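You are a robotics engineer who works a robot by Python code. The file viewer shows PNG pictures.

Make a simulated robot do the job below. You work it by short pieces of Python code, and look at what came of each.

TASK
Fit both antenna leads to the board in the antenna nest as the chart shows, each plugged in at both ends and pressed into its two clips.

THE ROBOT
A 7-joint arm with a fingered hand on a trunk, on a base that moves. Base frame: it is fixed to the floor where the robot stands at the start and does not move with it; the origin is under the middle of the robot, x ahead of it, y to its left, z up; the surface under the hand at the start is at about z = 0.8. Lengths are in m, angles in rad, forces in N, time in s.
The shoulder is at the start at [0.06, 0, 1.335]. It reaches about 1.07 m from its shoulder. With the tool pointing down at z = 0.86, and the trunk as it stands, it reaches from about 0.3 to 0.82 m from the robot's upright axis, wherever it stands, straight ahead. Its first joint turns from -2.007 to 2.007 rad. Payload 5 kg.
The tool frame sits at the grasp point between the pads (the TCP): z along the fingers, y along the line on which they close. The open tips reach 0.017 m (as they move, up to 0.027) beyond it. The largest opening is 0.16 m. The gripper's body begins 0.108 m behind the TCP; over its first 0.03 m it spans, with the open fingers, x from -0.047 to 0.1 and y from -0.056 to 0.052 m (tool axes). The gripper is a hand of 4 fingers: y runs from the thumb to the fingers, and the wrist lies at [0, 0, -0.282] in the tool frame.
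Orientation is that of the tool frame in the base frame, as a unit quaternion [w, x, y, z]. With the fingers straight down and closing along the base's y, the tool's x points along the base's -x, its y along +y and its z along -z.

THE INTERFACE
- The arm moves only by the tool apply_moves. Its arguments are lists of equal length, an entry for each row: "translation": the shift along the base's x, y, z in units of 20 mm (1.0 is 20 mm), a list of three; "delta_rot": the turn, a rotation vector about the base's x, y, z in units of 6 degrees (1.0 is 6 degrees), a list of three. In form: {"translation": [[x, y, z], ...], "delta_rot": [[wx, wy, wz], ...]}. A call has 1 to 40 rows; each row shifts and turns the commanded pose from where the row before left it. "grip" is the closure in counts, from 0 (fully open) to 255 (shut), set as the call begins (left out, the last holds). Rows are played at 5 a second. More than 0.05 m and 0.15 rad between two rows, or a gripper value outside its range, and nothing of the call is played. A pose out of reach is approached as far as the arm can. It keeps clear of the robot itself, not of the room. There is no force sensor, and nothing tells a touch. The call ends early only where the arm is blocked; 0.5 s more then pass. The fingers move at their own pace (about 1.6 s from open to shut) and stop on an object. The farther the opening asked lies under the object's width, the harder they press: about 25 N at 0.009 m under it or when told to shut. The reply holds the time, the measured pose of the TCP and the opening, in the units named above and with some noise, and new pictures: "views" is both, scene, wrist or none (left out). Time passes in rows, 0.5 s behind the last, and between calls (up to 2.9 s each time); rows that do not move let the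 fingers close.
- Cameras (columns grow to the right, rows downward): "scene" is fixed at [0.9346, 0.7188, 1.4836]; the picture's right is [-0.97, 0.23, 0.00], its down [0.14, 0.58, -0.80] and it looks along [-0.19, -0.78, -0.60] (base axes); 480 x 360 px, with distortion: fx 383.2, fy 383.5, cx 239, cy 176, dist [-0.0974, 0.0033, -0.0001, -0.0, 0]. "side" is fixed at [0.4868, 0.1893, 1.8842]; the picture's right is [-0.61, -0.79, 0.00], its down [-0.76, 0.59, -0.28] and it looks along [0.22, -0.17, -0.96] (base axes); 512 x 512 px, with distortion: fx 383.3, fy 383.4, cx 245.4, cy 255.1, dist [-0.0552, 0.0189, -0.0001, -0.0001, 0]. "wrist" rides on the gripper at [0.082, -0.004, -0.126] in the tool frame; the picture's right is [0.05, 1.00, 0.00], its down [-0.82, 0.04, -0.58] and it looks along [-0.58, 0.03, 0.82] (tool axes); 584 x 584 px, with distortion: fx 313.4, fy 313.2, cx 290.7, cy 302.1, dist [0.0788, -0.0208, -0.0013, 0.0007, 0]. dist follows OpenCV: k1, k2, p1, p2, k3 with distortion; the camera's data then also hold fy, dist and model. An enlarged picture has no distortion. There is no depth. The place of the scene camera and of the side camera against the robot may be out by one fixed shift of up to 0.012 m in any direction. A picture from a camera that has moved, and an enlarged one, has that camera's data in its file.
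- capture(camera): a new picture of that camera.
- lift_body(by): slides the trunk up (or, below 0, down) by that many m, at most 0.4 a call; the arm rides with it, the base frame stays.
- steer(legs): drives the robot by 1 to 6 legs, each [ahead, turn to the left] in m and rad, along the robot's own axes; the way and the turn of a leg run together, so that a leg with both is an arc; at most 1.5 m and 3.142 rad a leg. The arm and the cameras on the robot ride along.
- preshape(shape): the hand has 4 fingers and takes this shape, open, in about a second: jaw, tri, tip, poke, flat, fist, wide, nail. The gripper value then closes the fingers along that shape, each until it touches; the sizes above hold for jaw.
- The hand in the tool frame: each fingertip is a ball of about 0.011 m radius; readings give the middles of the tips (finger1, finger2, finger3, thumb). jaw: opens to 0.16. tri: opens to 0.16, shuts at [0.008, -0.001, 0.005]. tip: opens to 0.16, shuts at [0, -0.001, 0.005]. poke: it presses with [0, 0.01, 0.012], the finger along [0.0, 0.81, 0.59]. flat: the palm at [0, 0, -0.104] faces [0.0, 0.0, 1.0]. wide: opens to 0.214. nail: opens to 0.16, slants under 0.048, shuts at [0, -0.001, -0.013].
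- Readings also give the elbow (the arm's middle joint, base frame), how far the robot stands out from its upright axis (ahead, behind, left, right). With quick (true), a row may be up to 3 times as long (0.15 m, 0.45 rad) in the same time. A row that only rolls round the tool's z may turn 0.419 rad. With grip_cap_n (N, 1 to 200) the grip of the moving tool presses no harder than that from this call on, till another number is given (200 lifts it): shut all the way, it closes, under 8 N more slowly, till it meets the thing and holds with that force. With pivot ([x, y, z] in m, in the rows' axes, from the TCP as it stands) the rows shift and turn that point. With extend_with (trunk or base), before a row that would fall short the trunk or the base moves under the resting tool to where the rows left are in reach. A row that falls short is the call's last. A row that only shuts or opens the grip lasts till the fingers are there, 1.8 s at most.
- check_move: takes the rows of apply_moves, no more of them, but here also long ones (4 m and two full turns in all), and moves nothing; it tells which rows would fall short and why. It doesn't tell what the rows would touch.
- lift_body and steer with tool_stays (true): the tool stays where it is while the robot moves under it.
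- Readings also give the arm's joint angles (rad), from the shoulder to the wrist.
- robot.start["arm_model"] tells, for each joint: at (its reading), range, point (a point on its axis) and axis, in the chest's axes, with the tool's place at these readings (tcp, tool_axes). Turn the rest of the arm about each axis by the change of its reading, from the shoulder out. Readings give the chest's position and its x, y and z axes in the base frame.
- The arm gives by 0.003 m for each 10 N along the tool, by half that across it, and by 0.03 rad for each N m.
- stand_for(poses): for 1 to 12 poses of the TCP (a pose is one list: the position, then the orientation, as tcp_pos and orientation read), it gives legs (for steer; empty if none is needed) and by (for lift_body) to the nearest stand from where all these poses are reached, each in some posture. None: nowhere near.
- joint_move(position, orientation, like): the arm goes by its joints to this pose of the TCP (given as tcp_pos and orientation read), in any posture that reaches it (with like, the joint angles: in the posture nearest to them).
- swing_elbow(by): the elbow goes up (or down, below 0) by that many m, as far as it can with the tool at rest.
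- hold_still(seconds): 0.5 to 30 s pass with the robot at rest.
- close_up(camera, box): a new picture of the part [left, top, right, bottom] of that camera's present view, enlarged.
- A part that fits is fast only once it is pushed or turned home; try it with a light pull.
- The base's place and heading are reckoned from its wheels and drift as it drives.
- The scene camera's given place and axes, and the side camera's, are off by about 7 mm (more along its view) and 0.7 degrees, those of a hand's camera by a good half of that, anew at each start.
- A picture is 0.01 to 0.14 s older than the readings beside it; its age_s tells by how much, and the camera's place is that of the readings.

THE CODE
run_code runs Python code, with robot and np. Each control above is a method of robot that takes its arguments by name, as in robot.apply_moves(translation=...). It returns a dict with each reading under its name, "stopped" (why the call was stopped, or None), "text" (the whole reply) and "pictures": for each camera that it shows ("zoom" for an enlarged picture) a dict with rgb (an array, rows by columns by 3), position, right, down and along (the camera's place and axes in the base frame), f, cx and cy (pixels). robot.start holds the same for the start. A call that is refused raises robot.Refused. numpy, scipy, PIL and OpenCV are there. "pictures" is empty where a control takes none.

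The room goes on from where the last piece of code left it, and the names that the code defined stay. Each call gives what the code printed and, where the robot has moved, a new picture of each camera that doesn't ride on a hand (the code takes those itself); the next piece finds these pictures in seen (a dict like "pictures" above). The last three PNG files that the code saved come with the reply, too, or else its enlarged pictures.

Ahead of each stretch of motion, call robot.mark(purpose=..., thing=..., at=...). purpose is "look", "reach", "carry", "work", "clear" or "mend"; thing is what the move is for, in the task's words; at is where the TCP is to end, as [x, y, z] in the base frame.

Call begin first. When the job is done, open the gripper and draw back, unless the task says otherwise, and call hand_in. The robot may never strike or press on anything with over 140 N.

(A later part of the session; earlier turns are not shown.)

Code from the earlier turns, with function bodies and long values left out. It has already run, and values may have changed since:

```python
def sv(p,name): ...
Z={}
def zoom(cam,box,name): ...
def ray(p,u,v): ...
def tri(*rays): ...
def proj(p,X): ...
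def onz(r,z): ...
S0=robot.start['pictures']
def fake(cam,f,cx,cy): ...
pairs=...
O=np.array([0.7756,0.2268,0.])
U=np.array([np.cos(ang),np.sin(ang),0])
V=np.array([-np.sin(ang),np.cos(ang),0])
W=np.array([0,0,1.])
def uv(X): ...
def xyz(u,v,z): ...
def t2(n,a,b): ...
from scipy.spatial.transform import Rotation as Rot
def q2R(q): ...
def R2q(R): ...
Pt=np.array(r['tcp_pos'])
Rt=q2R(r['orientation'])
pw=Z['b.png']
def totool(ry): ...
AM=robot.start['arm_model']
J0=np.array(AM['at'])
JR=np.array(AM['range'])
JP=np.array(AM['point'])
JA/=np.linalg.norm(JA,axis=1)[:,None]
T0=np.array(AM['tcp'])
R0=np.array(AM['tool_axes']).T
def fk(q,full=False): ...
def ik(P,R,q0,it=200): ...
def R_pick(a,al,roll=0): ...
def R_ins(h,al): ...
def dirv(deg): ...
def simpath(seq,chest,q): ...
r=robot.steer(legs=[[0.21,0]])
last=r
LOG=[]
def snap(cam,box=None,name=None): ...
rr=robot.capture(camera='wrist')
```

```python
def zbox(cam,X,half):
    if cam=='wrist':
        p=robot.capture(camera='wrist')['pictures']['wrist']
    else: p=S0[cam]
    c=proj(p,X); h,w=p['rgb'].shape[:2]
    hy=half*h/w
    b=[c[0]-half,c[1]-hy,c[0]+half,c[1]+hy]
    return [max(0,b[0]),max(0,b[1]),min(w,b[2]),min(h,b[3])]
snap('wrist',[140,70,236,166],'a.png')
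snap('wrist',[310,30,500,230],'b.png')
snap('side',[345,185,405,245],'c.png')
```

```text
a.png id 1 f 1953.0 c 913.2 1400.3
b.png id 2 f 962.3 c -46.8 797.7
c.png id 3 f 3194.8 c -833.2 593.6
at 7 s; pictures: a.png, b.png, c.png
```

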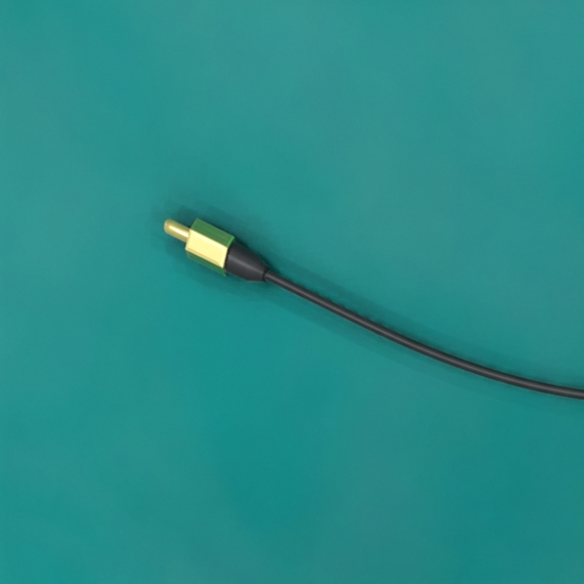

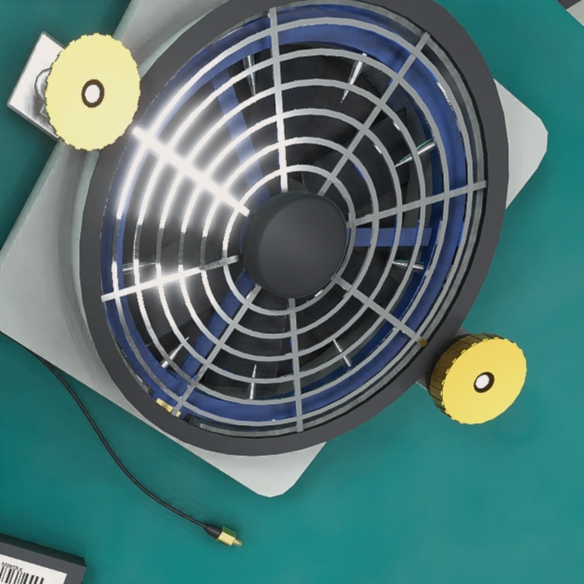

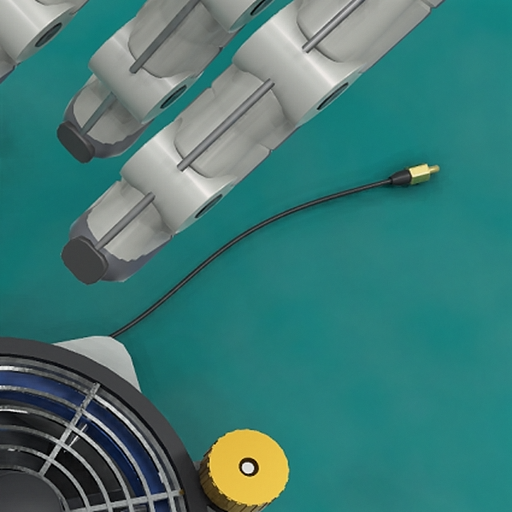

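```python
CP=np.array(last['tcp_pos']);CR=q2R(last['orientation'])
def plan(wps,P0=None,R0_=None,v=0.035,w=0.13):
    """wps: list of (P,R) or (P,R,v); straight legs"""
    P=CP.copy() if P0 is None else P0;R=CR.copy() if R0_ is None else R0_
    poses=[]
    for wp in wps:
        P1,R1=np.array(wp[0],float),wp[1];vv=wp[2] if len(wp)>2 else v
        rv=Rot.from_matrix(R1@R.T).as_rotvec()
        n=max(1,int(np.ceil(np.linalg.norm(P1-P)/vv-1e-6)),int(np.ceil(np.linalg.norm(rv)/w-1e-6)))
        for s in np.arange(1,n+1)/n:
            poses.append((P+(P1-P)*s,Rot.from_rotvec(rv*s).as_matrix()@R))
        P,R=P1,R1
    return poses
def rows(poses):
    P,R=CP,CR;T=[];D=[]
    for P1,R1 in poses:
        T.append([float(x) for x in (P1-P)/0.02]);D.append([float(x) for x in np.degrees(Rot.from_matrix(R1@R.T).as_rotvec())/6]);P,R=P1,R1
    return T,D
def show(r):
    P=np.array(r['tcp_pos']);R=q2R(r['orientation'])
    print('t',r['time'],'stopped',r['stopped'],'tcp',P,'uv',uv(P),'err mm',(P-CP)*1000,'deg',np.degrees(Rot.from_matrix(R@CR.T).as_rotvec()).round(2))
    print(' open',r['opening'],'tips',np.array(r['fingertips']).tolist(),'q',r['joint angles'],'elbow',uv(r['elbow']),'chest',r['chest position'])
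def go(poses,**kw):
    global CP,CR,last
    for i in range(0,len(poses),40):
        ps=poses[i:i+40]
        T,D=rows(ps)
        r=robot.apply_moves(translation=T,delta_rot=D,**kw)
        CP,CR=ps[-1][0].copy(),ps[-1][1].copy();last=r
        if r['stopped']: print(r['text']);break
    show(r);return r
def chk(poses):
    T,D=rows(poses[:40]);r=robot.check_move(translation=T,delta_rot=D);print(r['text'])
# rough hand model (tip shape, near shut): spheres (centre, radius) in the tool frame
def caps(pts,rs):
    out=[]
    for (a,ra),(b,rb) in zip(zip(pts[:-1],rs[:-1]),zip(pts[1:],rs[1:])):
        a,b=np.array(a),np.array(b);n=max(2,int(np.linalg.norm(b-a)/0.006))
        out+=[(a+(b-a)*s,ra+(rb-ra)*s) for s in np.linspace(0,1,n)]
    return out
def handmodel(op=0.004):
    H={}
    H['f2']=caps([(0,0.011+op/2,0.006),(0,0.013+op/2,-0.02),(0,0.046+op/4,-0.052),(0,0.036,-0.108)],[0.011,0.0145,0.017,0.017])
    H['th']=caps([(0,-0.012-op/2,0.004),(0,-0.014-op/2,-0.02),(0,-0.048-op/4,-0.052),(0,-0.036,-0.108)],[0.012,0.016,0.019,0.019])
    for s,n in((1,'f1'),(-1,'f3')):
        H[n]=caps([(s*0.03,0.1247,-0.015),(s*0.03,0.11,-0.037),(s*0.03,0.082,-0.068),(s*0.03,0.036,-0.108)],[0.012,0.0145,0.017,0.017])
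    H['palm']=[(np.array([x,y,-0.135]),0.032) for x in(-0.022,0.022) for y in(-0.026,0.026)]
    H['cam']=[(np.array([0.088,-0.004,-0.136]),0.025)]
    H['wrist']=caps([(0,0,-0.18),(0,0,-0.29)],[0.048,0.06])
    return H
ZT=0.818
def sdbox(p,lo,hi):
    d=np.maximum(np.array(lo)-p,p-np.array(hi));return np.linalg.norm(np.maximum(d,0),axis=-1)+np.minimum(d.max(-1),0)
def sdcyl(p,c,r,zt):
    d=np.c_[np.linalg.norm(p[:,:2]-c,axis=1)-r,p[:,2]-zt];return np.linalg.norm(np.maximum(d,0),axis=1)+np.minimum(d.max(1),0)
def env(p):
    E={}
    E['table']=sdbox(p,[-0.093,-0.765,ZT-0.04],[0.5,1.5,ZT])
    E['plate']=sdbox(p,[-0.061,-0.061,ZT],[0.153,0.061,ZT+0.01])
    E['nest']=sdbox(p,[-0.04,-0.041,ZT],[0.138,0.041,ZT+0.048])
    ca,sa_=np.cos(np.radians(28.7)),np.sin(np.radians(28.7))
    pc=np.c_[(p[:,0]-0.264)*ca-(p[:,2]-ZT)*sa_,p[:,1],(p[:,0]-0.264)*sa_+(p[:,2]-ZT)*ca]
    E['chart']=sdbox(pc,[0,-0.206,0],[0.1,0.208,0.305]);E['chart2']=sdbox(pc,[0,-0.692,0],[0.1,-0.284,0.305])
    E['wheel']=sdcyl(p,[0.1485,-0.2324],0.056,ZT+0.016)
    E['blower']=np.minimum(sdcyl(p,[0.009,-0.488],0.062,ZT+0.09),sdbox(p,[-0.06,-0.557,ZT],[0.078,-0.419,ZT+0.034]))
    E['knobs']=np.minimum(sdcyl(p,[0.009,-0.416],0.018,ZT+0.092),sdcyl(p,[0.009,-0.563],0.018,ZT+0.092))
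    E['batt']=sdbox(p,[0.14,-0.535,ZT],[0.195,-0.46,ZT+0.014])
    E['tray']=sdbox(p,[0.06,0.12,ZT],[0.24,0.29,ZT+0.035])
    return E
def clear(poses,op=0.004,thr=0.02):
    H=handmodel(op);res={}
    for i,(P,R) in enumerate(poses):
        for n,sp in H.items():
            c=np.array([s[0] for s in sp]);r=np.array([s[1] for s in sp])
            X=(c@R.T+P)-O;p=np.c_[X@U,X@V,X[:,2]]
            for e,d in env(p).items():
                m=(d-r).min()
                if m<thr and m<res.get((n,e),(9,))[0]: res[(n,e)]=(round(float(m),4),i)
    print('clear',res)
Rm=R_pick(dirv(105),25)
ps=plan([(xyz(0.13,-0.15,1.0),Rm)])
clear(ps,0.05);chk(ps);print(len(ps))
Rg=R_pick(dirv(8),35,2)
ps2=plan([(xyz(0.2,-0.088,0.90),Rg),(xyz(0.238,-0.08,0.832),Rg)],*ps[-1]);clear(ps2,0.02);chk(ps+ps2)
```

```text
clear {}
every row is in reach
fingertips at the last pose, as now bent (base frame): [[0.951, 0.028, 1.026], [0.913, 0.017, 0.994], [0.939, -0.025, 1.001], [0.733, 0.054, 0.996]]
14
clear {('f3', 'wheel'): (0.005, 16), ('f2', 'table'): (-0.0012, 16), ('f2', 'chart'): (0.011, 16), ('th', 'table'): (-0.002, 16), ('th', 'chart'): (0.0166, 16), ('f1', 'chart'): (0.0048, 16), ('f3', 'table'): (0.0014, 16)}
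every row is in reach
fingertips at the last pose, as now bent (base frame): [[0.927, -0.075, 0.866], [0.926, -0.04, 0.831], [0.88, -0.06, 0.832], [0.985, 0.134, 0.826]]
at 7 s; pictures: scene, side
```

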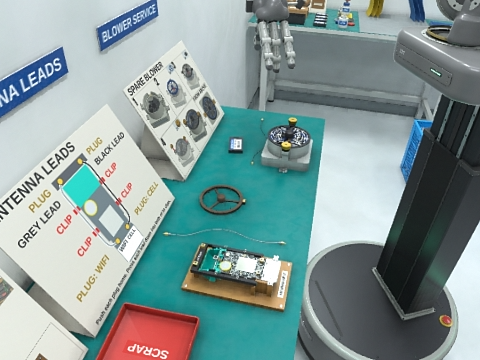

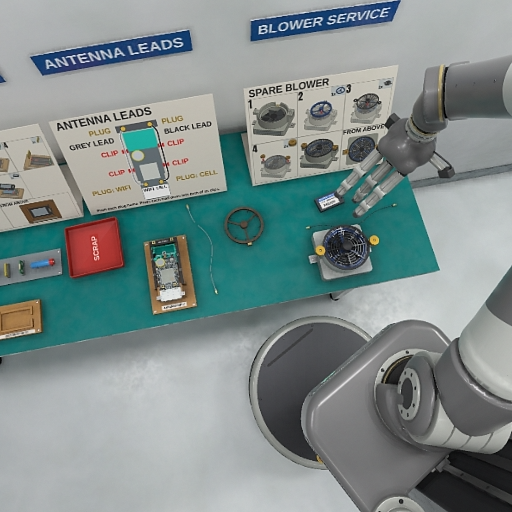

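```python
robot.mark(purpose='reach',thing='grey lead, far plug',at=[float(x) for x in xyz(0.238,-0.08,0.834)])
r=go(ps,grip=223)
snap('wrist',None,'a.png')
snap('side',[150,130,330,310],'b.png')
snap('scene',[120,50,320,250],'c.png')
```

```text
t 10.5 stopped None tcp [0.8243 0.0324 0.9976] uv [ 0.1315 -0.1512  0.9976] err mm [ 0.7982 -1.7723 -2.4   ] deg [-0.19  0.17  0.01]
 open 0.0207 tips [[0.0301, 0.1231, -0.0134], [0.0004, 0.0196, 0.0068], [-0.0298, 0.1225, -0.0125], [0.0003, -0.0228, 0.0042]] q [0.171, 0.81, 0.024, 1.803, 0.541, 0.749, -0.766] elbow [-0.0568 -0.343   1.5712] chest [0.2087, 0.0017, 1.3353]
a.png id 4 f 313.4 c 290.7 302.1
b.png id 5 f 1081.2 c 271.3 356.1
c.png id 6 f 675.1 c 274.5 226.4
at 10 s; pictures: scene, side, a.png, b.png, c.png
```

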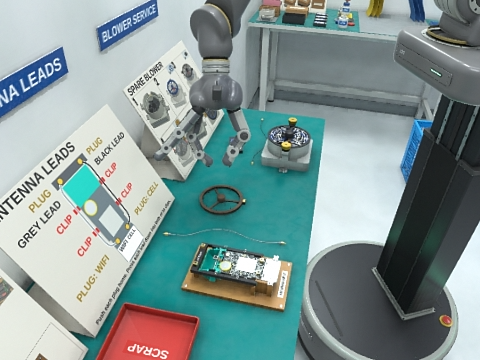

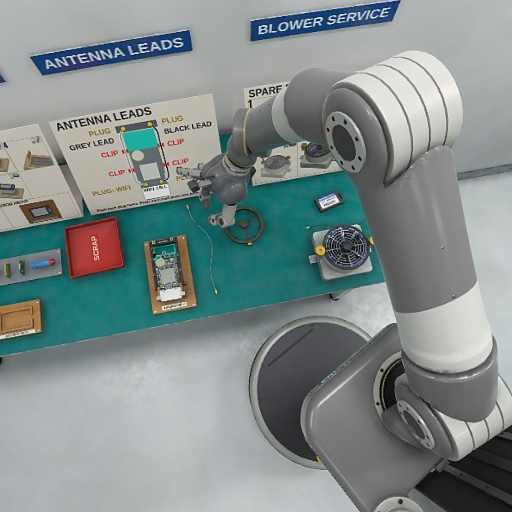

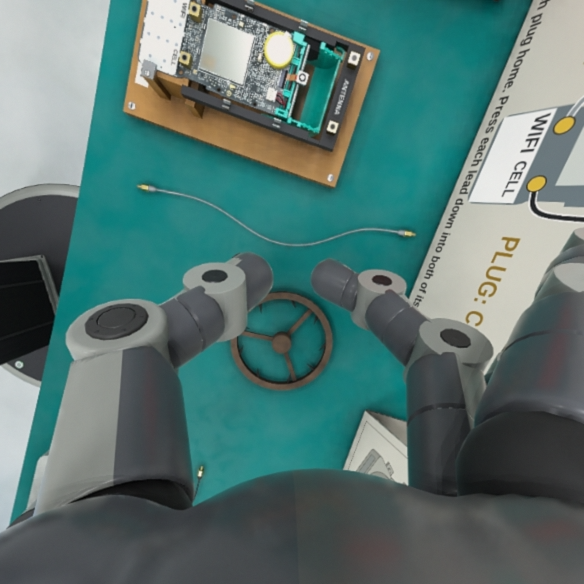

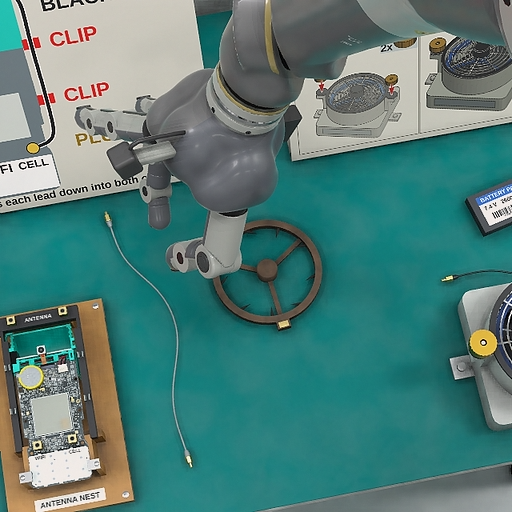

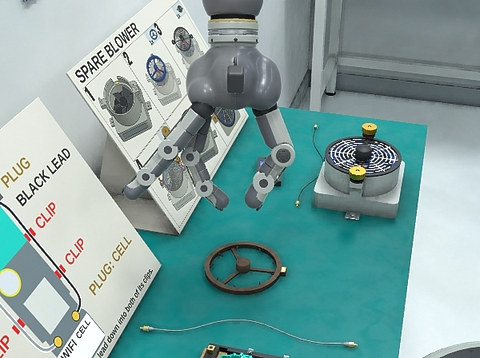

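```python
snap('wrist',[265,5,385,195],'a.png')
snap('wrist',[110,0,260,120],'b.png')
snap('wrist',[215,215,365,365],'c.png')
```

```text
a.png id 7 f 1035.6 c 180.6 932.1
b.png id 8 f 1267.9 c 702.4 1159.6
c.png id 9 f 1225.8 c 294.7 338.4
at 10 s; pictures: a.png, b.png, c.png
```

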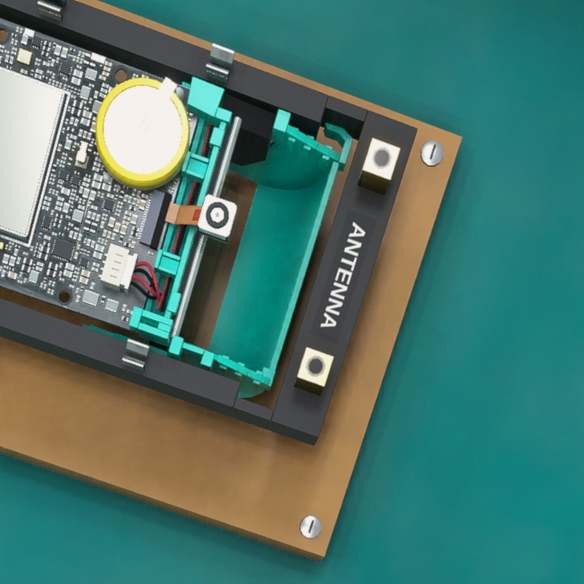

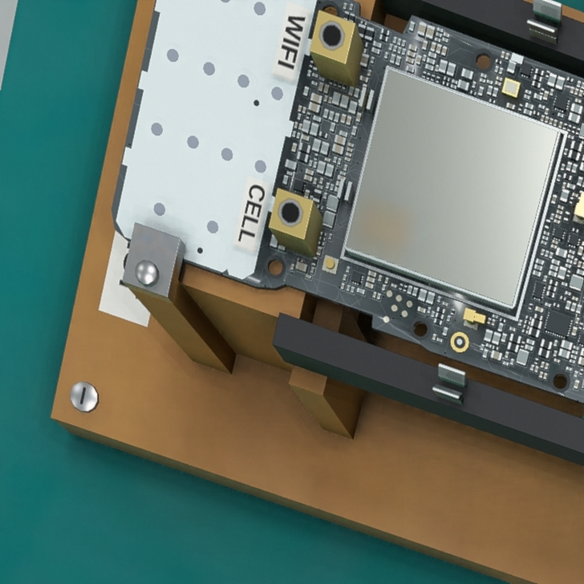

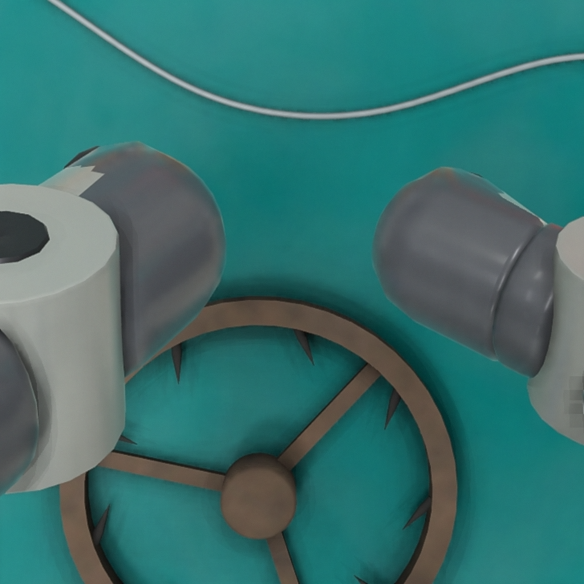

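```python
snap('wrist',[350,185,446,281],'a.png')
snap('wrist',[110,140,206,236],'b.png')
snap('scene',[180,120,260,180],'c.png')
```

```text
a.png id 10 f 1930.2 c -357.3 711.0
b.png id 11 f 1949.7 c 1097.6 984.2
c.png id 12 f 2279.8 c 353.7 334.4
at 10 s; pictures: a.png, b.png, c.png
```

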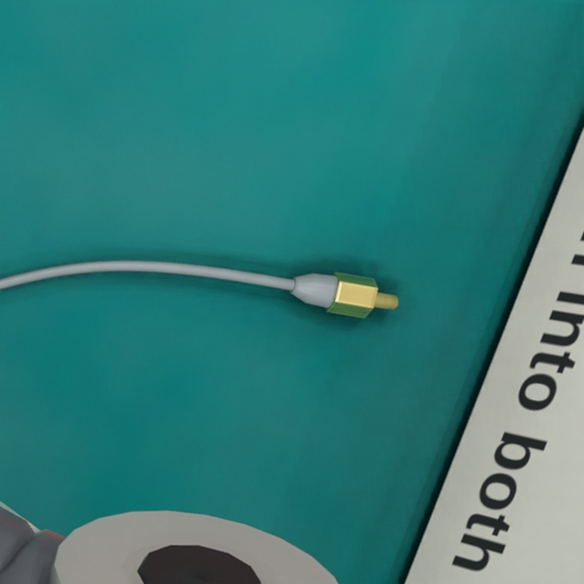

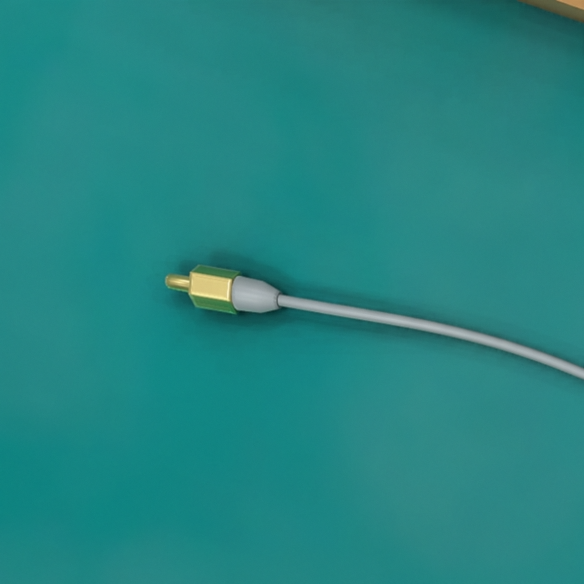

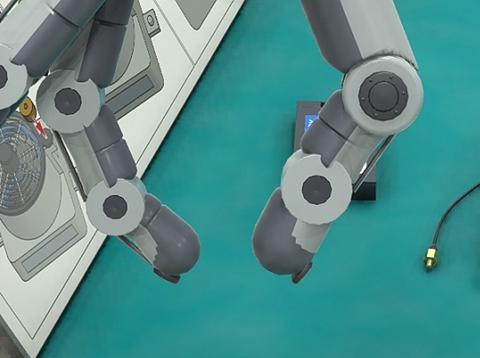

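```python
snap('side',[135,232,220,317],'a.png')
snap('scene',[178,236,258,296],'b.png')
snap('scene',[226,246,306,316],'c.png')
```

```text
a.png id 13 f 2291.7 c 663.9 138.9
b.png id 14 f 2243.1 c 364.5 -352.3
c.png id 15 f 1906.4 c 103.2 -349.1
at 10 s; pictures: a.png, b.png, c.png
```

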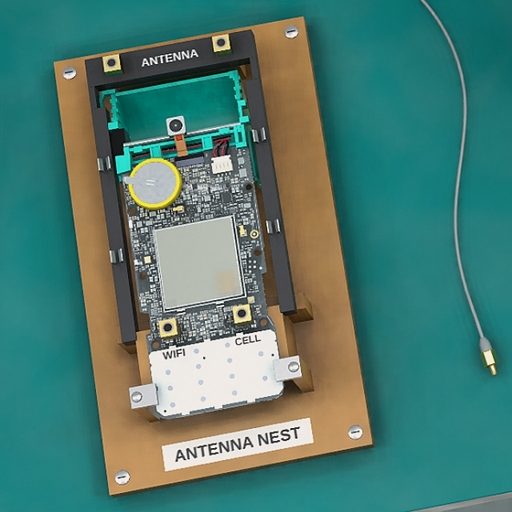

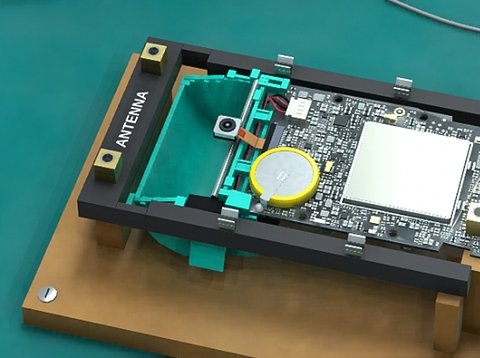

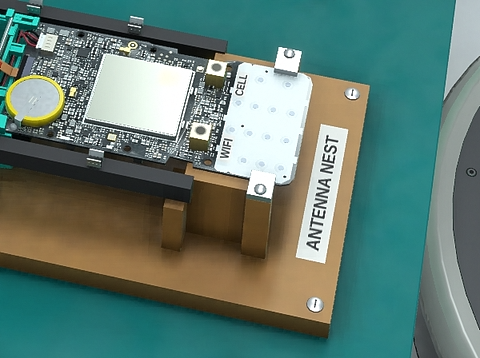

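```python
snap('scene',[245,108,325,168],'a.png')
snap('side',[170,160,255,245],'b.png')
snap('wrist',[228,225,363,330],'c.png')
```

```text
a.png id 16 f 2269.6 c -34.6 405.4
b.png id 17 f 2294.1 c 454.0 572.1
c.png id 18 f 1361.5 c 271.5 398.0
at 10 s; pictures: a.png, b.png, c.png
```

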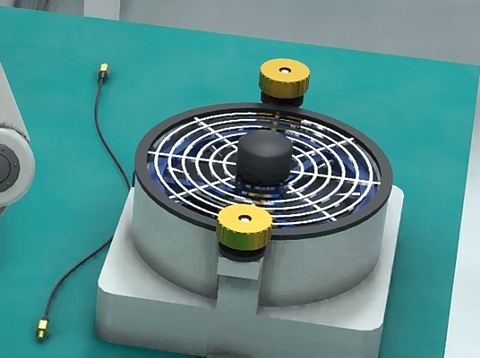

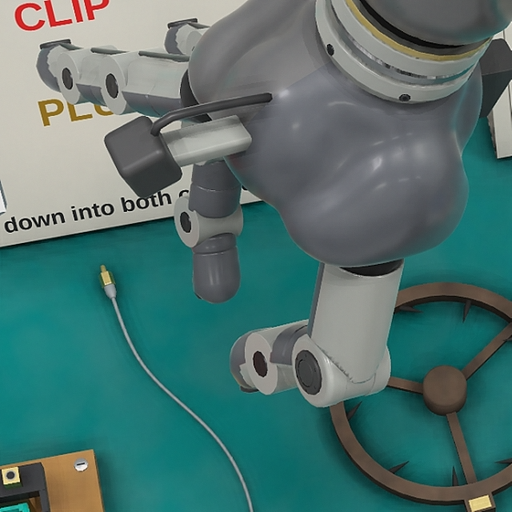

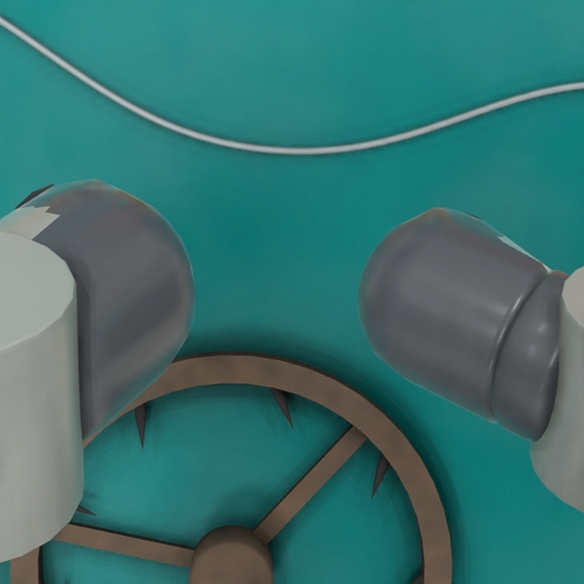

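```python
from scipy.optimize import least_squares
def dark(p,u,v,rad):
    g=p['rgb'].astype(float).mean(2)
    for k in range(4):
        yy,xx=np.mgrid[0:g.shape[0],0:g.shape[1]]
        m=(xx-u)**2+(yy-v)**2<=rad**2
        lo,hi=g[m].min(),np.percentile(g[m],75)
        w=np.clip((lo+0.6*(hi-lo))-g,0,None)*m
        u,v=(w*xx).sum()/w.sum(),(w*yy).sum()/w.sum()
    return u,v
OBS=[]  # (picture, name, u, v, sigma)
def ob(i,n,u,v,rad=None,s=1.5):
    p=LOG[i] if isinstance(i,int) else i
    if rad: u,v=dark(p,u,v,rad);s=min(s,0.7)
    OBS.append((p,n,u,v,s))
TOBS=[] # (picture, tool point, u, v, sigma)
ob(2,'knobR',92,93);ob(2,'knobL',484,381);ob(2,'b1tip',242,544,s=2);ob(2,'b1boot',205,525,s=2)
ob(1,'b2tip',166,226,s=3);ob(1,'b2boot',266,275,s=2)
ob(3,'b2tip',439,168,s=2);ob(3,'b2boot',391,181,s=2);ob(3,'knobR',249,467)
ob(16,'knobR',285,70);ob(16,'knobL',244,218);ob(16,'b2tip',104,63,s=2);ob(16,'b2boot',101,85,s=2);ob(16,'b1tip',40,342,s=2);ob(16,'b1boot',47,312,s=2)
ob(5,'knobL',483,342);ob(5,'b1tip',442,280,s=2)
ob(7,'antL',382,158,9);ob(7,'antR',316,366,9);ob(7,'cam',217,214);ob(7,'sFL',432,152);ob(7,'sFR',310,526)
ob(8,'wifi',332,35,11);ob(8,'cell',290,212,11);ob(8,'sNR',84,397);ob(8,'clampR',147,272,s=2.5);ob(8,'ring',459,341,5)
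ob(10,'gftip',398,302,s=2);ob(10,'gfboot',294,285,s=2);ob(11,'gntip',167,281,s=3);ob(11,'gnboot',279,300,s=2)
ob(13,'antL',111,63,6);ob(13,'antR',221,43,6);ob(13,'cam',176,125);ob(13,'sFL',69,73);ob(13,'sFR',291,32);ob(13,'sNR',355,432);ob(13,'sNL',122,477)
ob(13,'wifi',167,327,6);ob(13,'cell',241,313,6);ob(13,'clampR',293,367);ob(13,'clampL',137,397);ob(13,'ring',254,234);ob(13,'gntip',494,374);ob(13,'gnboot',482,337)
ob(14,'antL',107,158,6);ob(14,'antR',153,51,6);ob(14,'cam',228,124);ob(14,'sFL',47,294);ob(14,'ring',399,111)
ob(15,'wifi',200,131,5);ob(15,'cell',216,67,5);ob(15,'clampR',288,54);ob(15,'clampL',260,189);ob(15,'sNR',352,93);ob(15,'sNL',314,304);ob(15,'ring',132,45)
def fk2(cam,*a):
    p=fake(cam,*a);p['cam']=cam;return p
for n,k in(('gntip','g_near_tip'),('gnboot','g_near_boot'),('gftip','g_far_tip'),('gfboot','g_far_boot')):
    for cam,o in zip(('side','scene'),pairs[k]):
        o[0]['cam']=cam;ob(o[0],n,o[1],o[2],s=2.5)
tp=LOG[18]['tips']
TOBS+=[(LOG[18],tp[3],91,286,4),(LOG[18],tp[1],447,300,4),(LOG[12],tp[3],283,245,1.5),(LOG[12],tp[1],172,249,1.5),(LOG[17],tp[1],216,279,2),(LOG[17],tp[3],258,360,4)]
# nominal mounts
pw0=LOG[4];HE_t=pw0['R'].T@(pw0['position']-pw0['P']);HE_R=pw0['R'].T@np.c_[pw0['right'],pw0['down'],pw0['along']]
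CAL={'wrist':np.zeros(6),'scene':np.zeros(6),'side':np.zeros(6)}
def cor(p,cal=None):
    c=(cal or CAL)[p['cam']];Rc=np.c_[p['right'],p['down'],p['along']]
    q=dict(p);q['position']=p['position']+Rc@c[:3];Rn=Rc@Rot.from_rotvec(c[3:]).as_matrix()
    q['right'],q['down'],q['along']=Rn.T;return q
LM={}
def ba(verbose=True):
    names=sorted({o[1] for o in OBS})
    X0=[LM[n] if n in LM else tri(*[ray(cor(o[0]),o[2],o[3]) for o in OBS if o[1]==n])[0] for n in names]
    def unpack(x): return {k:x[6*i:6*i+6] for i,k in enumerate(('wrist','scene','side'))},dict(zip(names,x[18:].reshape(-1,3)))
    def f(x):
        cal,L=unpack(x);res=[];cc={}
        for p,n,u,v,s in OBS:
            q=cc.get(id(p)) or cc.setdefault(id(p),cor(p,cal))
            d=np.linalg.norm(L[n]-q['position']);se=np.hypot(s,p['f']*(0.0003/d if p['cam']=='wrist' else 0))
            res+=list((proj(q,L[n])-[u,v])/se)
        for p,t,u,v,s in TOBS:
            q=cor(p,cal);X=p['P']+p['R']@t;d=np.linalg.norm(X-q['position'])
            res+=list((proj(q,X)-[u,v])/np.hypot(s,p['f']*0.0004/d))
        res+=list(cal['wrist']/np.r_[[0.004]*3,[0.007]*3])
        for k in('scene','side'): res+=list(cal[k]/np.r_[[0.012]*3,[0.012]*3])
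        return np.array(res)
    s=least_squares(f,np.r_[CAL['wrist'],CAL['scene'],CAL['side'],np.ravel(X0)],x_scale=0.001,loss='soft_l1',f_scale=2)
    cal,L=unpack(s.x);CAL.update(cal);LM.update(L)
    sd=np.sqrt(np.diag(np.linalg.inv(s.jac.T@s.jac)))
    rs=f(s.x)
    print('rms',np.sqrt((rs**2).mean()),{k:(v*1000).round(1) for k,v in cal.items()},'sd wrist',(sd[:6]*1000).round(1))
    if verbose:
        for i,n in enumerate(names): print(n,L[n],uv(L[n]),(sd[18+3*i:21+3*i]*1000).round(1))
    for i,o in enumerate(OBS+TOBS):
        if np.abs(rs[2*i:2*i+2]).max()>2: print('bad',o[0].get('id'),o[1],rs[2*i:2*i+2])
ba()
```

```text
rms 0.4094109677054054 {'wrist': array([  0.7,   4.5,  -5.3,  -0.1, -10.1,   1.4]), 'scene': array([-11.9,  11.2,   8.7,  -0.1,  10.3, -12.5]), 'side': array([ 2.4,  4.3,  1.2, -3.7,  3.3,  7.1])} sd wrist [0.8 0.9 1.2 4.1 3.6 4.1]
antL [0.9025 0.1888 0.8544] [0.1303 0.0236 0.8544] [1.  1.2 1.1]
antR [0.8788 0.1425 0.8545] [ 0.1301 -0.0283  0.8545] [0.9 1.  1. ]
b1boot [ 0.6693 -0.213   0.807 ] [ 0.1046 -0.4402  0.807 ] [1.2 1.6 2. ]
b1tip [ 0.6783 -0.1938  0.8031] [ 0.1039 -0.419   0.8031] [1.1 1.5 1.9]
b2boot [ 0.5712 -0.45    0.8017] [ 0.1246 -0.6959  0.8017] [1.4 1.9 3.8]
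b2tip [ 0.5638 -0.4657  0.8062] [ 0.125  -0.7133  0.8062] [1.4 2.1 4. ]
cam [0.8585 0.1827 0.854 ] [ 0.0939 -0.0018  0.854 ] [1.  1.2 1.1]
cell [0.7664 0.2101 0.8547] [-0.0007 -0.019   0.8547] [1.2 1.3 1. ]
clampL [0.7653 0.2698 0.8496] [-0.0287  0.0337  0.8496] [1.5 1.6 1.5]
clampR [0.7329 0.2062 0.8499] [-0.0287 -0.0377  0.8499] [1.3 1.3 1.2]
gfboot [0.9436 0.0449 0.8037] [ 0.2322 -0.086   0.8037] [0.9 0.9 1.5]
gftip [0.9616 0.0389 0.8034] [ 0.2509 -0.0832  0.8034] [0.9 0.9 1.6]
gnboot [0.6996 0.1276 0.8037] [-0.0228 -0.1229  0.8037] [1.3 1.2 1.1]
gntip [0.6818 0.1338 0.8038] [-0.0414 -0.1254  0.8038] [1.4 1.3 1.1]
knobL [ 0.5899 -0.1546  0.8896] [ 0.0073 -0.4241  0.8896] [1.1 1.5 1.4]
knobR [ 0.5199 -0.2909  0.89  ] [ 0.0066 -0.5773  0.89  ] [1.2 1.3 2.3]
ring [0.7955 0.184  0.8466] [ 0.0371 -0.0292  0.8466] [1.1 1.2 1. ]
sFL [0.9288 0.208  0.8105] [0.1451 0.0527 0.8105] [1.2 1.5 1.3]
sFR [0.8786 0.1103 0.8105] [ 0.1446 -0.0572  0.8105] [1.2 1.1 3.2]
sNL [0.7494 0.2996 0.8107] [-0.0564  0.0531  0.8107] [1.7 1.8 1.6]
sNR [0.6992 0.2018 0.8109] [-0.0568 -0.0569  0.8109] [1.5 1.4 1.2]
wifi [0.7819 0.2404 0.8546] [-0.0006  0.015   0.8546] [1.3 1.4 1. ]
at 10 s; pictures: none, as the robot has not moved
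```

```python
O=np.r_[(LM['wifi'][:2]+LM['cell'][:2])/2,0];d_=(LM['antL']+LM['antR'])/2-O;ang=np.arctan2(d_[1],d_[0])
U=np.array([np.cos(ang),np.sin(ang),0]);V=np.array([-np.sin(ang),np.cos(ang),0]);ZT=0.8005
for n in LM: print(n,uv(LM[n]),end='; ')
print()
def tool(p,X): return p['R'].T@(X-p['P'])
def rayc(p,u,v): return ray(cor(p),u,v)
def rayt(p,u,v):
    o,d=rayc(p,u,v);return tool(p,o),p['R'].T@d
J={}
for n,a,b in(('thm',(115,320),(384,96)),('thd',(214,276),(317,189)),('fm',(453,338),(68,101)),('fd',(380,280),(114,206))):
    X,e=tri(rayc(LOG[4],*a),rayc(LOG[12],*b));J[n]=tool(LOG[4],X);print(n,J[n],e)
for n,a in(('thm',(78,329)),('thd',(185,278)),('fm',(493,347)),('fd',(397,291))):
    o,d=rayt(LOG[4],*a);print('nail',n,o+d*(J[n][0]-o[0])/d[0])
for n,a in(('thm edge',(24,345)),('thm in',(135,330)),('thd edge',(152,282)),('thd in',(217,278))):
    o,d=rayt(LOG[4],*a);print('nail',n,o+d*(J[n[:3]][0]-0.001-o[0])/d[0])
for n,a,x in(('fnail',(180,281),0.003),('fnail0',(153,268),0.004),('tnail',(295,283),0.003),('tnail0',(311,263),0.004),('fball',(172,249),0),('tball',(283,245),0)):
    o,d=rayt(LOG[12],*a);print(n,o+d*(x-o[0])/d[0])
```

```text
antL [0.1309 0.026  0.8544]; antR [ 0.1308 -0.026   0.8545]; b1boot [ 0.1063 -0.4379  0.807 ]; b1tip [ 0.1056 -0.4167  0.8031]; b2boot [ 0.127  -0.6936  0.8017]; b2tip [ 0.1275 -0.7109  0.8062]; cam [0.0945 0.0005 0.854 ]; cell [ 0.     -0.017   0.8547]; clampL [-0.0281  0.0357  0.8496]; clampR [-0.028  -0.0357  0.8499]; gfboot [ 0.233  -0.0834  0.8037]; gftip [ 0.2518 -0.0806  0.8034]; gnboot [-0.0218 -0.1209  0.8037]; gntip [-0.0405 -0.1235  0.8038]; knobL [ 0.0091 -0.422   0.8896]; knobR [ 0.0088 -0.5753  0.89  ]; ring [ 0.0378 -0.027   0.8466]; sFL [0.1455 0.0551 0.8105]; sFR [ 0.1454 -0.0548  0.8105]; sNL [-0.0559  0.0549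  0.8107]; sNR [-0.056  -0.055   0.8109]; wifi [-0.      0.017   0.8546]; 
thm [ 0.0157 -0.0585 -0.0515] [0.0001173249841629925, 0.00011732498416289724]
thd [ 0.0136 -0.0344 -0.0178] [0.0002455352359531788, 0.00024553523595304]
fm [ 0.012   0.0539 -0.0494] [0.00023869743443684672, 0.00023869743443690925]
fd [ 0.0114  0.0382 -0.0114] [0.0004282927972300969, 0.0004282927972300365]
nail thm [ 0.0157 -0.0669 -0.0563]
nail thd [ 0.0136 -0.0454 -0.0204]
nail fm [ 0.012   0.065  -0.0529]
nail fd [ 0.0114  0.0429 -0.0198]
nail thm edge [ 0.0147 -0.0783 -0.0628]
nail thm in [ 0.0147 -0.0511 -0.0548]
nail thd edge [ 0.0126 -0.0577 -0.023 ]
nail thd in [ 0.0126 -0.0331 -0.0176]
fnail [0.003  0.0156 0.0176]
fnail0 [0.004  0.0253 0.0126]
tnail [ 0.003  -0.0266  0.0186]
tnail0 [ 0.004  -0.0325  0.0109]
fball [0.     0.0185 0.0062]
tball [ 0.     -0.0223  0.0049]
at 10 s; pictures: none, as the robot has not moved
```

```python
def cylpts(c,r,hw):
    out=[]
    for x in np.linspace(-hw,hw,7):
        for t in np.linspace(0,2*np.pi,24,endpoint=False): out.append((np.array([c[0]+x,c[1]+r*np.cos(t),c[2]+r*np.sin(t)]),0.0))
    return out
SHAPE='nail'
def handmodel(op=0.007):
    H={};e=(op-0.02)/2
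    if SHAPE=='nail':
        tb,td,tm=(0,-0.0236-e,-0.0137),(0,-0.046-e,-0.0204),(0,-0.0675-e*0.6,-0.0563)
        fb,fd,fm=(0,0.019+e,-0.0132),(0,0.0436+e,-0.0198),(0,0.0655+e*0.6,-0.0529)
        sp=(0.121,-0.0117)
    else:
        tb,td,tm=(0,-0.0225-e,0.0045),(0,-0.034-e,-0.0178),(0,-0.0583-e*0.6,-0.0515)
        fb,fd,fm=(0,0.019+e,0.0065),(0,0.038+e,-0.0114),(0,0.0537+e*0.6,-0.0494)
        sp=(0.1225,-0.013)
    H['thtip']=caps([tb,td],[0.0122,0.0115]);H['ftip']=caps([fb,fd],[0.0104,0.0098])
    H['th']=cylpts(td,0.0125,0.013)+cylpts(tm,0.0155,0.015)+caps([td,tm,(0,-0.04,-0.11)],[0.012,0.014,0.015])
    H['f2']=cylpts(fd,0.0105,0.011)+cylpts(fm,0.012,0.012)+caps([fd,fm,(0,0.036,-0.108)],[0.0105,0.012,0.013])
    for s,n in((1,'f1'),(-1,'f3')):
        H[n]=caps([(s*0.03,sp[0],sp[1]),(s*0.03,sp[0]-0.008,sp[1]-0.025),(s*0.03,0.085,-0.07),(s*0.03,0.036,-0.108)],[0.0104,0.014,0.016,0.016])
    H['palm']=[(np.array([x,y,-0.135]),0.032) for x in(-0.022,0.022) for y in(-0.026,0.026)]+[(np.array([-0.05,0,-0.165]),0.02)]
    H['cam']=[(np.array([0.088,-0.004,-0.136]),0.025)]
    H['wrist']=caps([(0,0,-0.18),(0,0,-0.29)],[0.04,0.06])
    return H
EXTRA={}
def env(p):
    E={}
    E['table']=sdbox(p,[-0.093,-0.775,ZT-0.04],[0.5,1.5,ZT])
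    E['plate']=sdbox(p,[-0.062,-0.061,ZT],[0.152,0.061,ZT+0.009])
    E['frame']=sdbox(p,[0.005,-0.0405,ZT],[0.138,0.0405,0.8468])
    E['board']=sdbox(p,[-0.041,-0.031,ZT],[0.125,0.031,0.8495])
    E['clamp']=np.minimum(sdbox(p,[-0.033,-0.0405,ZT],[-0.023,-0.027,0.8505]),sdbox(p,[-0.033,0.027,ZT],[-0.023,0.0405,0.8505]))
    for n in('wifi','cell','antL','antR'):
        c=uv(LM[n]);E[n]=sdbox(p,[c[0]-0.004,c[1]-0.004,0.84],[c[0]+0.004,c[1]+0.004,c[2]])
    ca,sa_=np.cos(np.radians(28.7)),np.sin(np.radians(28.7))
    pc=np.c_[(p[:,0]-0.267)*ca-(p[:,2]-ZT)*sa_,p[:,1],(p[:,0]-0.267)*sa_+(p[:,2]-ZT)*ca]
    E['chart']=sdbox(pc,[0,-0.21,0],[0.1,0.21,0.31]);E['chart2']=sdbox(pc,[0,-0.705,0],[0.1,-0.288,0.31])
    E['wheel']=sdcyl(p,[0.150,-0.236],0.056,ZT+0.016)
    E['blower']=np.minimum(sdcyl(p,[0.009,-0.4985],0.063,ZT+0.09),sdbox(p,[-0.06,-0.568,ZT],[0.078,-0.428,ZT+0.034]))
    E['knobs']=np.minimum(sdcyl(p,[0.009,-0.422],0.018,ZT+0.092),sdcyl(p,[0.009,-0.575],0.018,ZT+0.092))
    E['batt']=sdbox(p,[0.14,-0.545,ZT],[0.195,-0.468,ZT+0.014])
    E['tray']=sdbox(p,[0.06,0.12,ZT],[0.24,0.29,ZT+0.035])
    for k,f in EXTRA.items(): E[k]=f(p)
    return E
a_=LM['gntip']-LM['gnboot'];a_[2]=0;a_/=np.linalg.norm(a_);HX=LM['gntip']-a_*0.009
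print(uv(HX),np.degrees(np.arctan2(a_@V,a_@U)))
for dd in(8,12,16):
    Rn=R_pick(dirv(dd),0,0.3);Pn=np.r_[HX[:2],ZT+0.001]-Rn@np.array([0,-0.0015,0])
    clear([(Pn+W*z,Rn) for z in(0,0.005,0.01,0.02)],0.017,0.012)
```

```text
[-0.0316 -0.1222  0.8038] -172.0816957602899
clear {('thtip', 'table'): (0.0024, 0), ('thtip', 'plate'): (0.0107, 0), ('ftip', 'table'): (0.0039, 0), ('th', 'table'): (0.0087, 0), ('th', 'plate'): (0.0084, 0), ('th', 'board'): (0.0103, 0), ('th', 'clamp'): (0.0016, 0), ('f2', 'table'): (0.0105, 0), ('f1', 'table'): (0.0029, 0), ('f3', 'table'): (0.0029, 0)}
clear {('thtip', 'table'): (0.0024, 0), ('thtip', 'plate'): (0.0111, 0), ('ftip', 'table'): (0.0039, 0), ('th', 'table'): (0.0087, 0), ('th', 'plate'): (0.0083, 0), ('th', 'board'): (0.0103, 0), ('th', 'clamp'): (0.0016, 0), ('f2', 'table'): (0.0105, 0), ('f1', 'table'): (0.0029, 0), ('f3', 'table'): (0.0029, 0)}
clear {('thtip', 'table'): (0.0024, 0), ('thtip', 'plate'): (0.0118, 0), ('ftip', 'table'): (0.0039, 0), ('th', 'table'): (0.0087, 0), ('th', 'plate'): (0.0083, 0), ('th', 'board'): (0.0106, 0), ('th', 'clamp'): (0.0062, 0), ('f2', 'table'): (0.0105, 0), ('f1', 'table'): (0.0029, 0), ('f3', 'table'): (0.0029, 0)}
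at 10 s; pictures: none, as the robot has not moved
```

```python
Rn=R_pick(dirv(15),0,0.3);Pn=np.r_[HX[:2],ZT+0.001]-Rn@np.array([0,-0.0015,0])
# the commanded pose stands a little off the measured one: take the measured one as the reference
CP=np.array(last['tcp_pos']);CR=q2R(last['orientation'])
ps=plan([(Pn+W*0.075+U*0.015-V*0.008,Rn),(Pn+W*0.035,Rn,0.02)]);clear(ps,0.06);chk(ps)
robot.mark(purpose='reach',thing='grey lead, near plug',at=[float(x) for x in Pn])
last=robot.preshape(shape='nail')
r=go(ps,grip=229)
snap('wrist',None,'a.png')
snap('wrist',[200,220,380,400],'b.png')
snap('scene',[225,195,325,270],'c.png')
```

```text
clear {('thtip', 'clamp'): (0.0139, 15), ('th', 'clamp'): (0.0078, 15), ('thtip', 'board'): (0.0191, 15), ('th', 'board'): (0.0143, 15)}
every row is in reach
fingertips at the last pose, as now bent (base frame): [[0.693, 0.004, 0.853], [0.685, 0.111, 0.833], [0.634, 0.017, 0.853], [0.694, 0.153, 0.835]]
t 15.0 stopped None tcp [0.688  0.1302 0.8383] uv [-0.0334 -0.1239  0.8383] err mm [-2.0102  0.8238  1.7921] deg [-0.29 -0.12 -0.19]
 open 0.0171 tips [[0.0301, 0.1238, -0.0135], [0.0008, 0.0177, -0.0124], [-0.0301, 0.1246, -0.0154], [-0.0004, -0.0207, -0.0137]] q [-0.684, 1.08, -0.4, 1.993, 1.175, 0.415, 0.902] elbow [-0.1899 -0.1091  1.4822] chest [0.2081, 0.0006, 1.3337]
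a.png id 19 f 313.4 c 290.7 302.1
b.png id 20 f 1022.4 c 294.3 266.3
c.png id 21 f 1805.6 c 68.3 -89.4
at 15 s; pictures: scene, side, a.png, b.png, c.png
```

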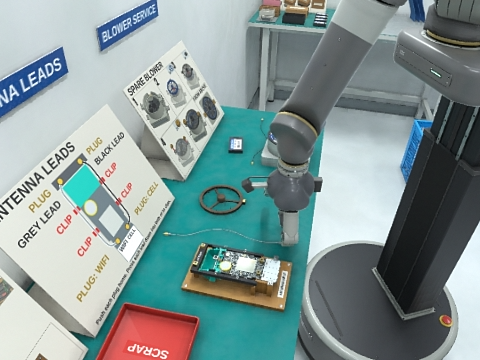

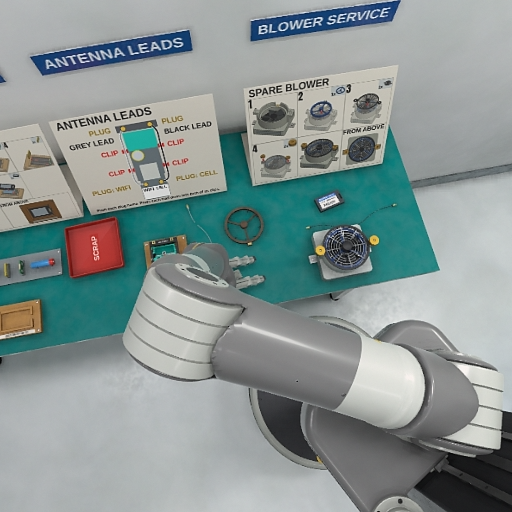

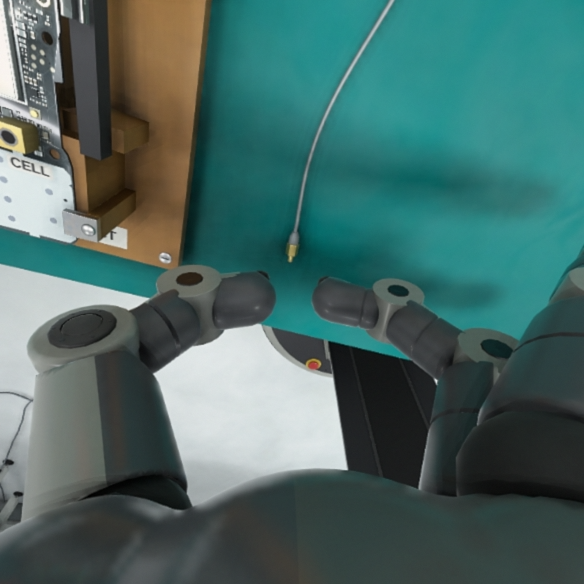

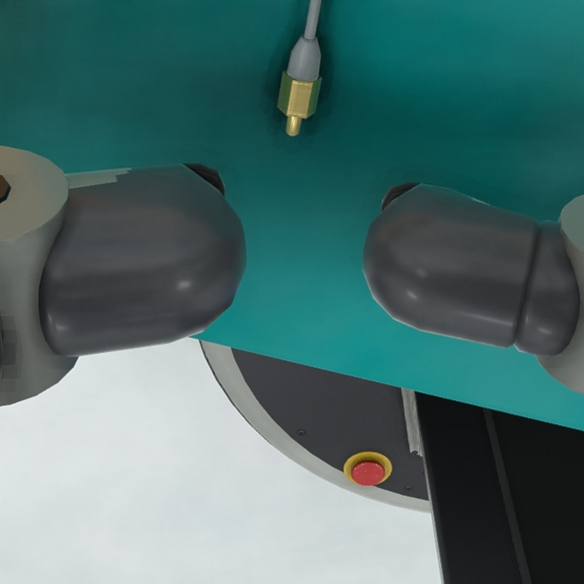

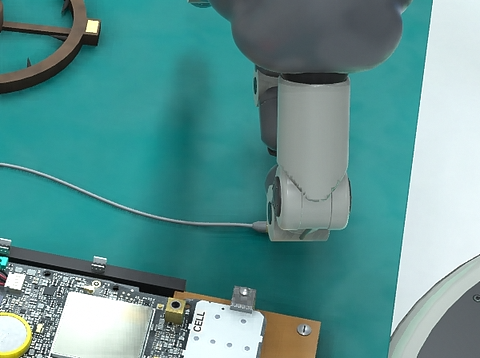

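```python
snap('wrist',[0,110,190,300],'a.png')
snap('wrist',[245,200,341,296],'b.png')
```

```text
a.png id 22 f 993.2 c 886.5 589.4
b.png id 23 f 1911.2 c 277.9 619.0
at 15 s; pictures: a.png, b.png
```

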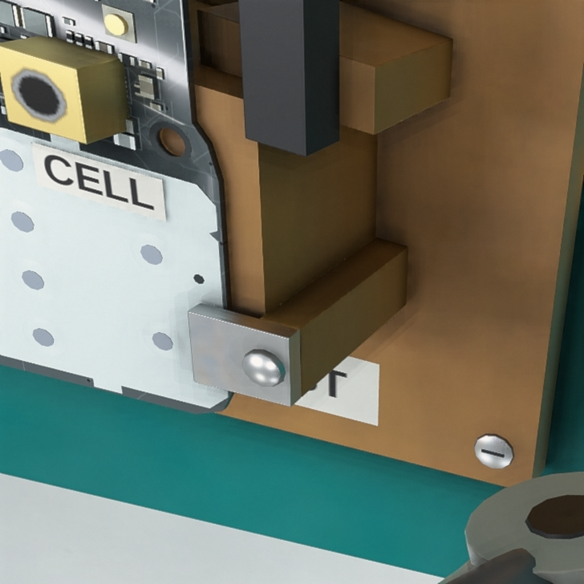

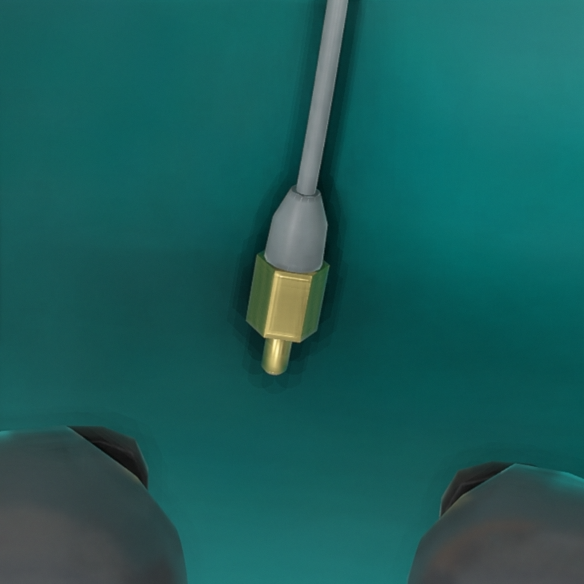

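```python
ob(22,'cell',39,94,24);ob(22,'clampR',263,368,s=3);ob(22,'sNR',494,452,s=2);ob(23,'gntip',274,372,s=4);ob(23,'gnboot',307,191,s=3)
tp=LOG[20]['tips'];TOBS+=[(LOG[20],tp[3],158,252,4),(LOG[20],tp[1],440,260,4)]
ba()
p=LOG[23]
for n,a in(('top face corners',(274,270)),('',(312,275)),('',(264,336)),('',(301,342))):
    X=onz(rayc(p,*a),LM['gnboot'][2]+0.0032);print(n,uv(X),tool(p,X))
for a in((255,254),(330,264),(246,320),(318,330)):
    X=onz(rayc(p,*a),LM['gnboot'][2]);print(uv(X),tool(p,X))
for a in[(189,313),(299,330),(294,404),(194,381)]: print('clamp',uv(onz(rayc(LOG[22],*a),0.8485)))
```

```text
rms 0.436217185909025 {'wrist': array([ 0.3,  4.2, -5.3, -1.5, -8.2,  0.8]), 'scene': array([-10.8,  12.5,   7.7,   1.1,   9.1, -11.5]), 'side': array([ 4.3,  6.1,  1.2, -2.1,  1.7,  6.5])} sd wrist [0.6 0.6 0.7 2.5 2.1 2.1]
antL [0.9026 0.1889 0.8538] [0.131  0.0261 0.8538] [0.5 0.6 0.9]
antR [0.8789 0.1426 0.854 ] [ 0.1309 -0.0259  0.854 ] [0.4 0.4 0.8]
b1boot [ 0.6695 -0.2127  0.8074] [ 0.1063 -0.4376  0.8074] [0.9 1.  1.8]
b1tip [ 0.6785 -0.1935  0.8034] [ 0.1056 -0.4164  0.8034] [0.9 1.  1.7]
b2boot [ 0.5716 -0.4494  0.8026] [ 0.1271 -0.6929  0.8026] [0.6 1.3 3.2]
b2tip [ 0.5642 -0.4651  0.8071] [ 0.1276 -0.7102  0.8071] [0.7 1.5 3.4]
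cam [0.8586 0.1827 0.8534] [0.0946 0.0006 0.8534] [0.5 0.6 1. ]
cell [0.7663 0.2101 0.8537] [-0.     -0.0171  0.8537] [0.5 0.5 0.7]
clampL [0.7653 0.2699 0.8486] [-0.0282  0.0357  0.8486] [0.7 0.8 1.3]
clampR [0.7328 0.2062 0.849 ] [-0.0281 -0.0359  0.849 ] [0.6 0.6 0.9]
gfboot [0.9439 0.0449 0.8034] [ 0.2333 -0.0833  0.8034] [0.6 0.6 1.4]
gftip [0.9619 0.0388 0.8032] [ 0.2521 -0.0804  0.8032] [0.6 0.6 1.4]
gnboot [0.6997 0.1275 0.8028] [-0.0217 -0.121   0.8028] [0.5 0.4 0.9]
gntip [0.6818 0.1337 0.803 ] [-0.0404 -0.1236  0.803 ] [0.5 0.4 0.9]
knobL [ 0.5899 -0.1544  0.8897] [ 0.009  -0.4219  0.8897] [0.6 0.8 1.2]
knobR [ 0.52   -0.2908  0.8902] [ 0.0089 -0.5752  0.8902] [0.5 0.6 1.8]
ring [0.7955 0.184  0.8459] [ 0.0378 -0.027   0.8459] [0.4 0.5 0.9]
sFL [0.929  0.2081 0.8099] [0.1457 0.0553 0.8099] [0.6 0.7 1.1]
sFR [0.8789 0.1103 0.8098] [ 0.1457 -0.0546  0.8098] [0.9 0.7 3.1]
sNL [0.7494 0.2997 0.8096] [-0.0559  0.055   0.8096] [0.8 0.9 1.4]
sNR [0.6992 0.2018 0.81  ] [-0.056  -0.0551  0.81  ] [0.6 0.5 1. ]
wifi [0.7818 0.2405 0.8537] [-0.0001  0.017   0.8537] [0.5 0.6 0.8]
top face corners [-0.0287 -0.1198  0.806 ] [ 0.0054 -0.003   0.0322]
 [-0.0281 -0.1234  0.806 ] [0.0051 0.0005 0.0323]
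 [-0.0355 -0.1209  0.806 ] [-0.0014 -0.0037  0.0322]
 [-0.035  -0.1245  0.806 ] [-0.0019 -0.0001  0.0322]
[-0.0291 -0.1181  0.8028] [ 0.0055 -0.0049  0.0354]
[-0.028  -0.1252  0.8028] [0.0048 0.0023 0.0355]
[-0.0359 -0.1193  0.8028] [-0.0014 -0.0055  0.0354]
[-0.0349 -0.1262  0.8028] [-0.0022  0.0015  0.0355]
clamp [-0.0234 -0.0272  0.8485]
clamp [-0.0217 -0.0403  0.8485]
clamp [-0.0325 -0.0394  0.8485]
clamp [-0.033  -0.0271  0.8485]
at 15 s; pictures: none, as the robot has not moved
```

```python
ZT=0.7998
def sync():
    global CP,CR
    CP=np.array(last['tcp_pos']);CR=q2R(last['orientation'])
sync()
Pg=CP+CR@np.array([0.0015,-0.0006,0.0354]);Pg[2]=ZT+0.0005
ps=plan([(Pg+W*0.008,CR,0.012),(Pg,CR,0.004)])
r=go(ps)
snap('wrist',[245,240,341,336],'a.png')
snap('scene',[255,215,315,260],'b.png')
```

```text
t 16.3 stopped None tcp [0.6912 0.1317 0.8   ] uv [-0.0312 -0.1211  0.8   ] err mm [ 1.5742  1.5926 -0.3   ] deg [0. 0. 0.]
 open 0.0171 tips [[0.0305, 0.1254, -0.0151], [-0.0004, 0.0195, -0.0115], [-0.03, 0.1249, -0.0152], [-0.0004, -0.0207, -0.0137]] q [-0.635, 1.162, -0.342, 1.93, 1.246, 0.365, 0.855] elbow [-0.1704 -0.1066  1.4556] chest [0.2082, 0.0004, 1.3337]
a.png id 24 f 1911.2 c 277.9 377.4
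b.png id 25 f 3006.9 c -123.8 -305.9
at 16 s; pictures: scene, side, a.png, b.png
```

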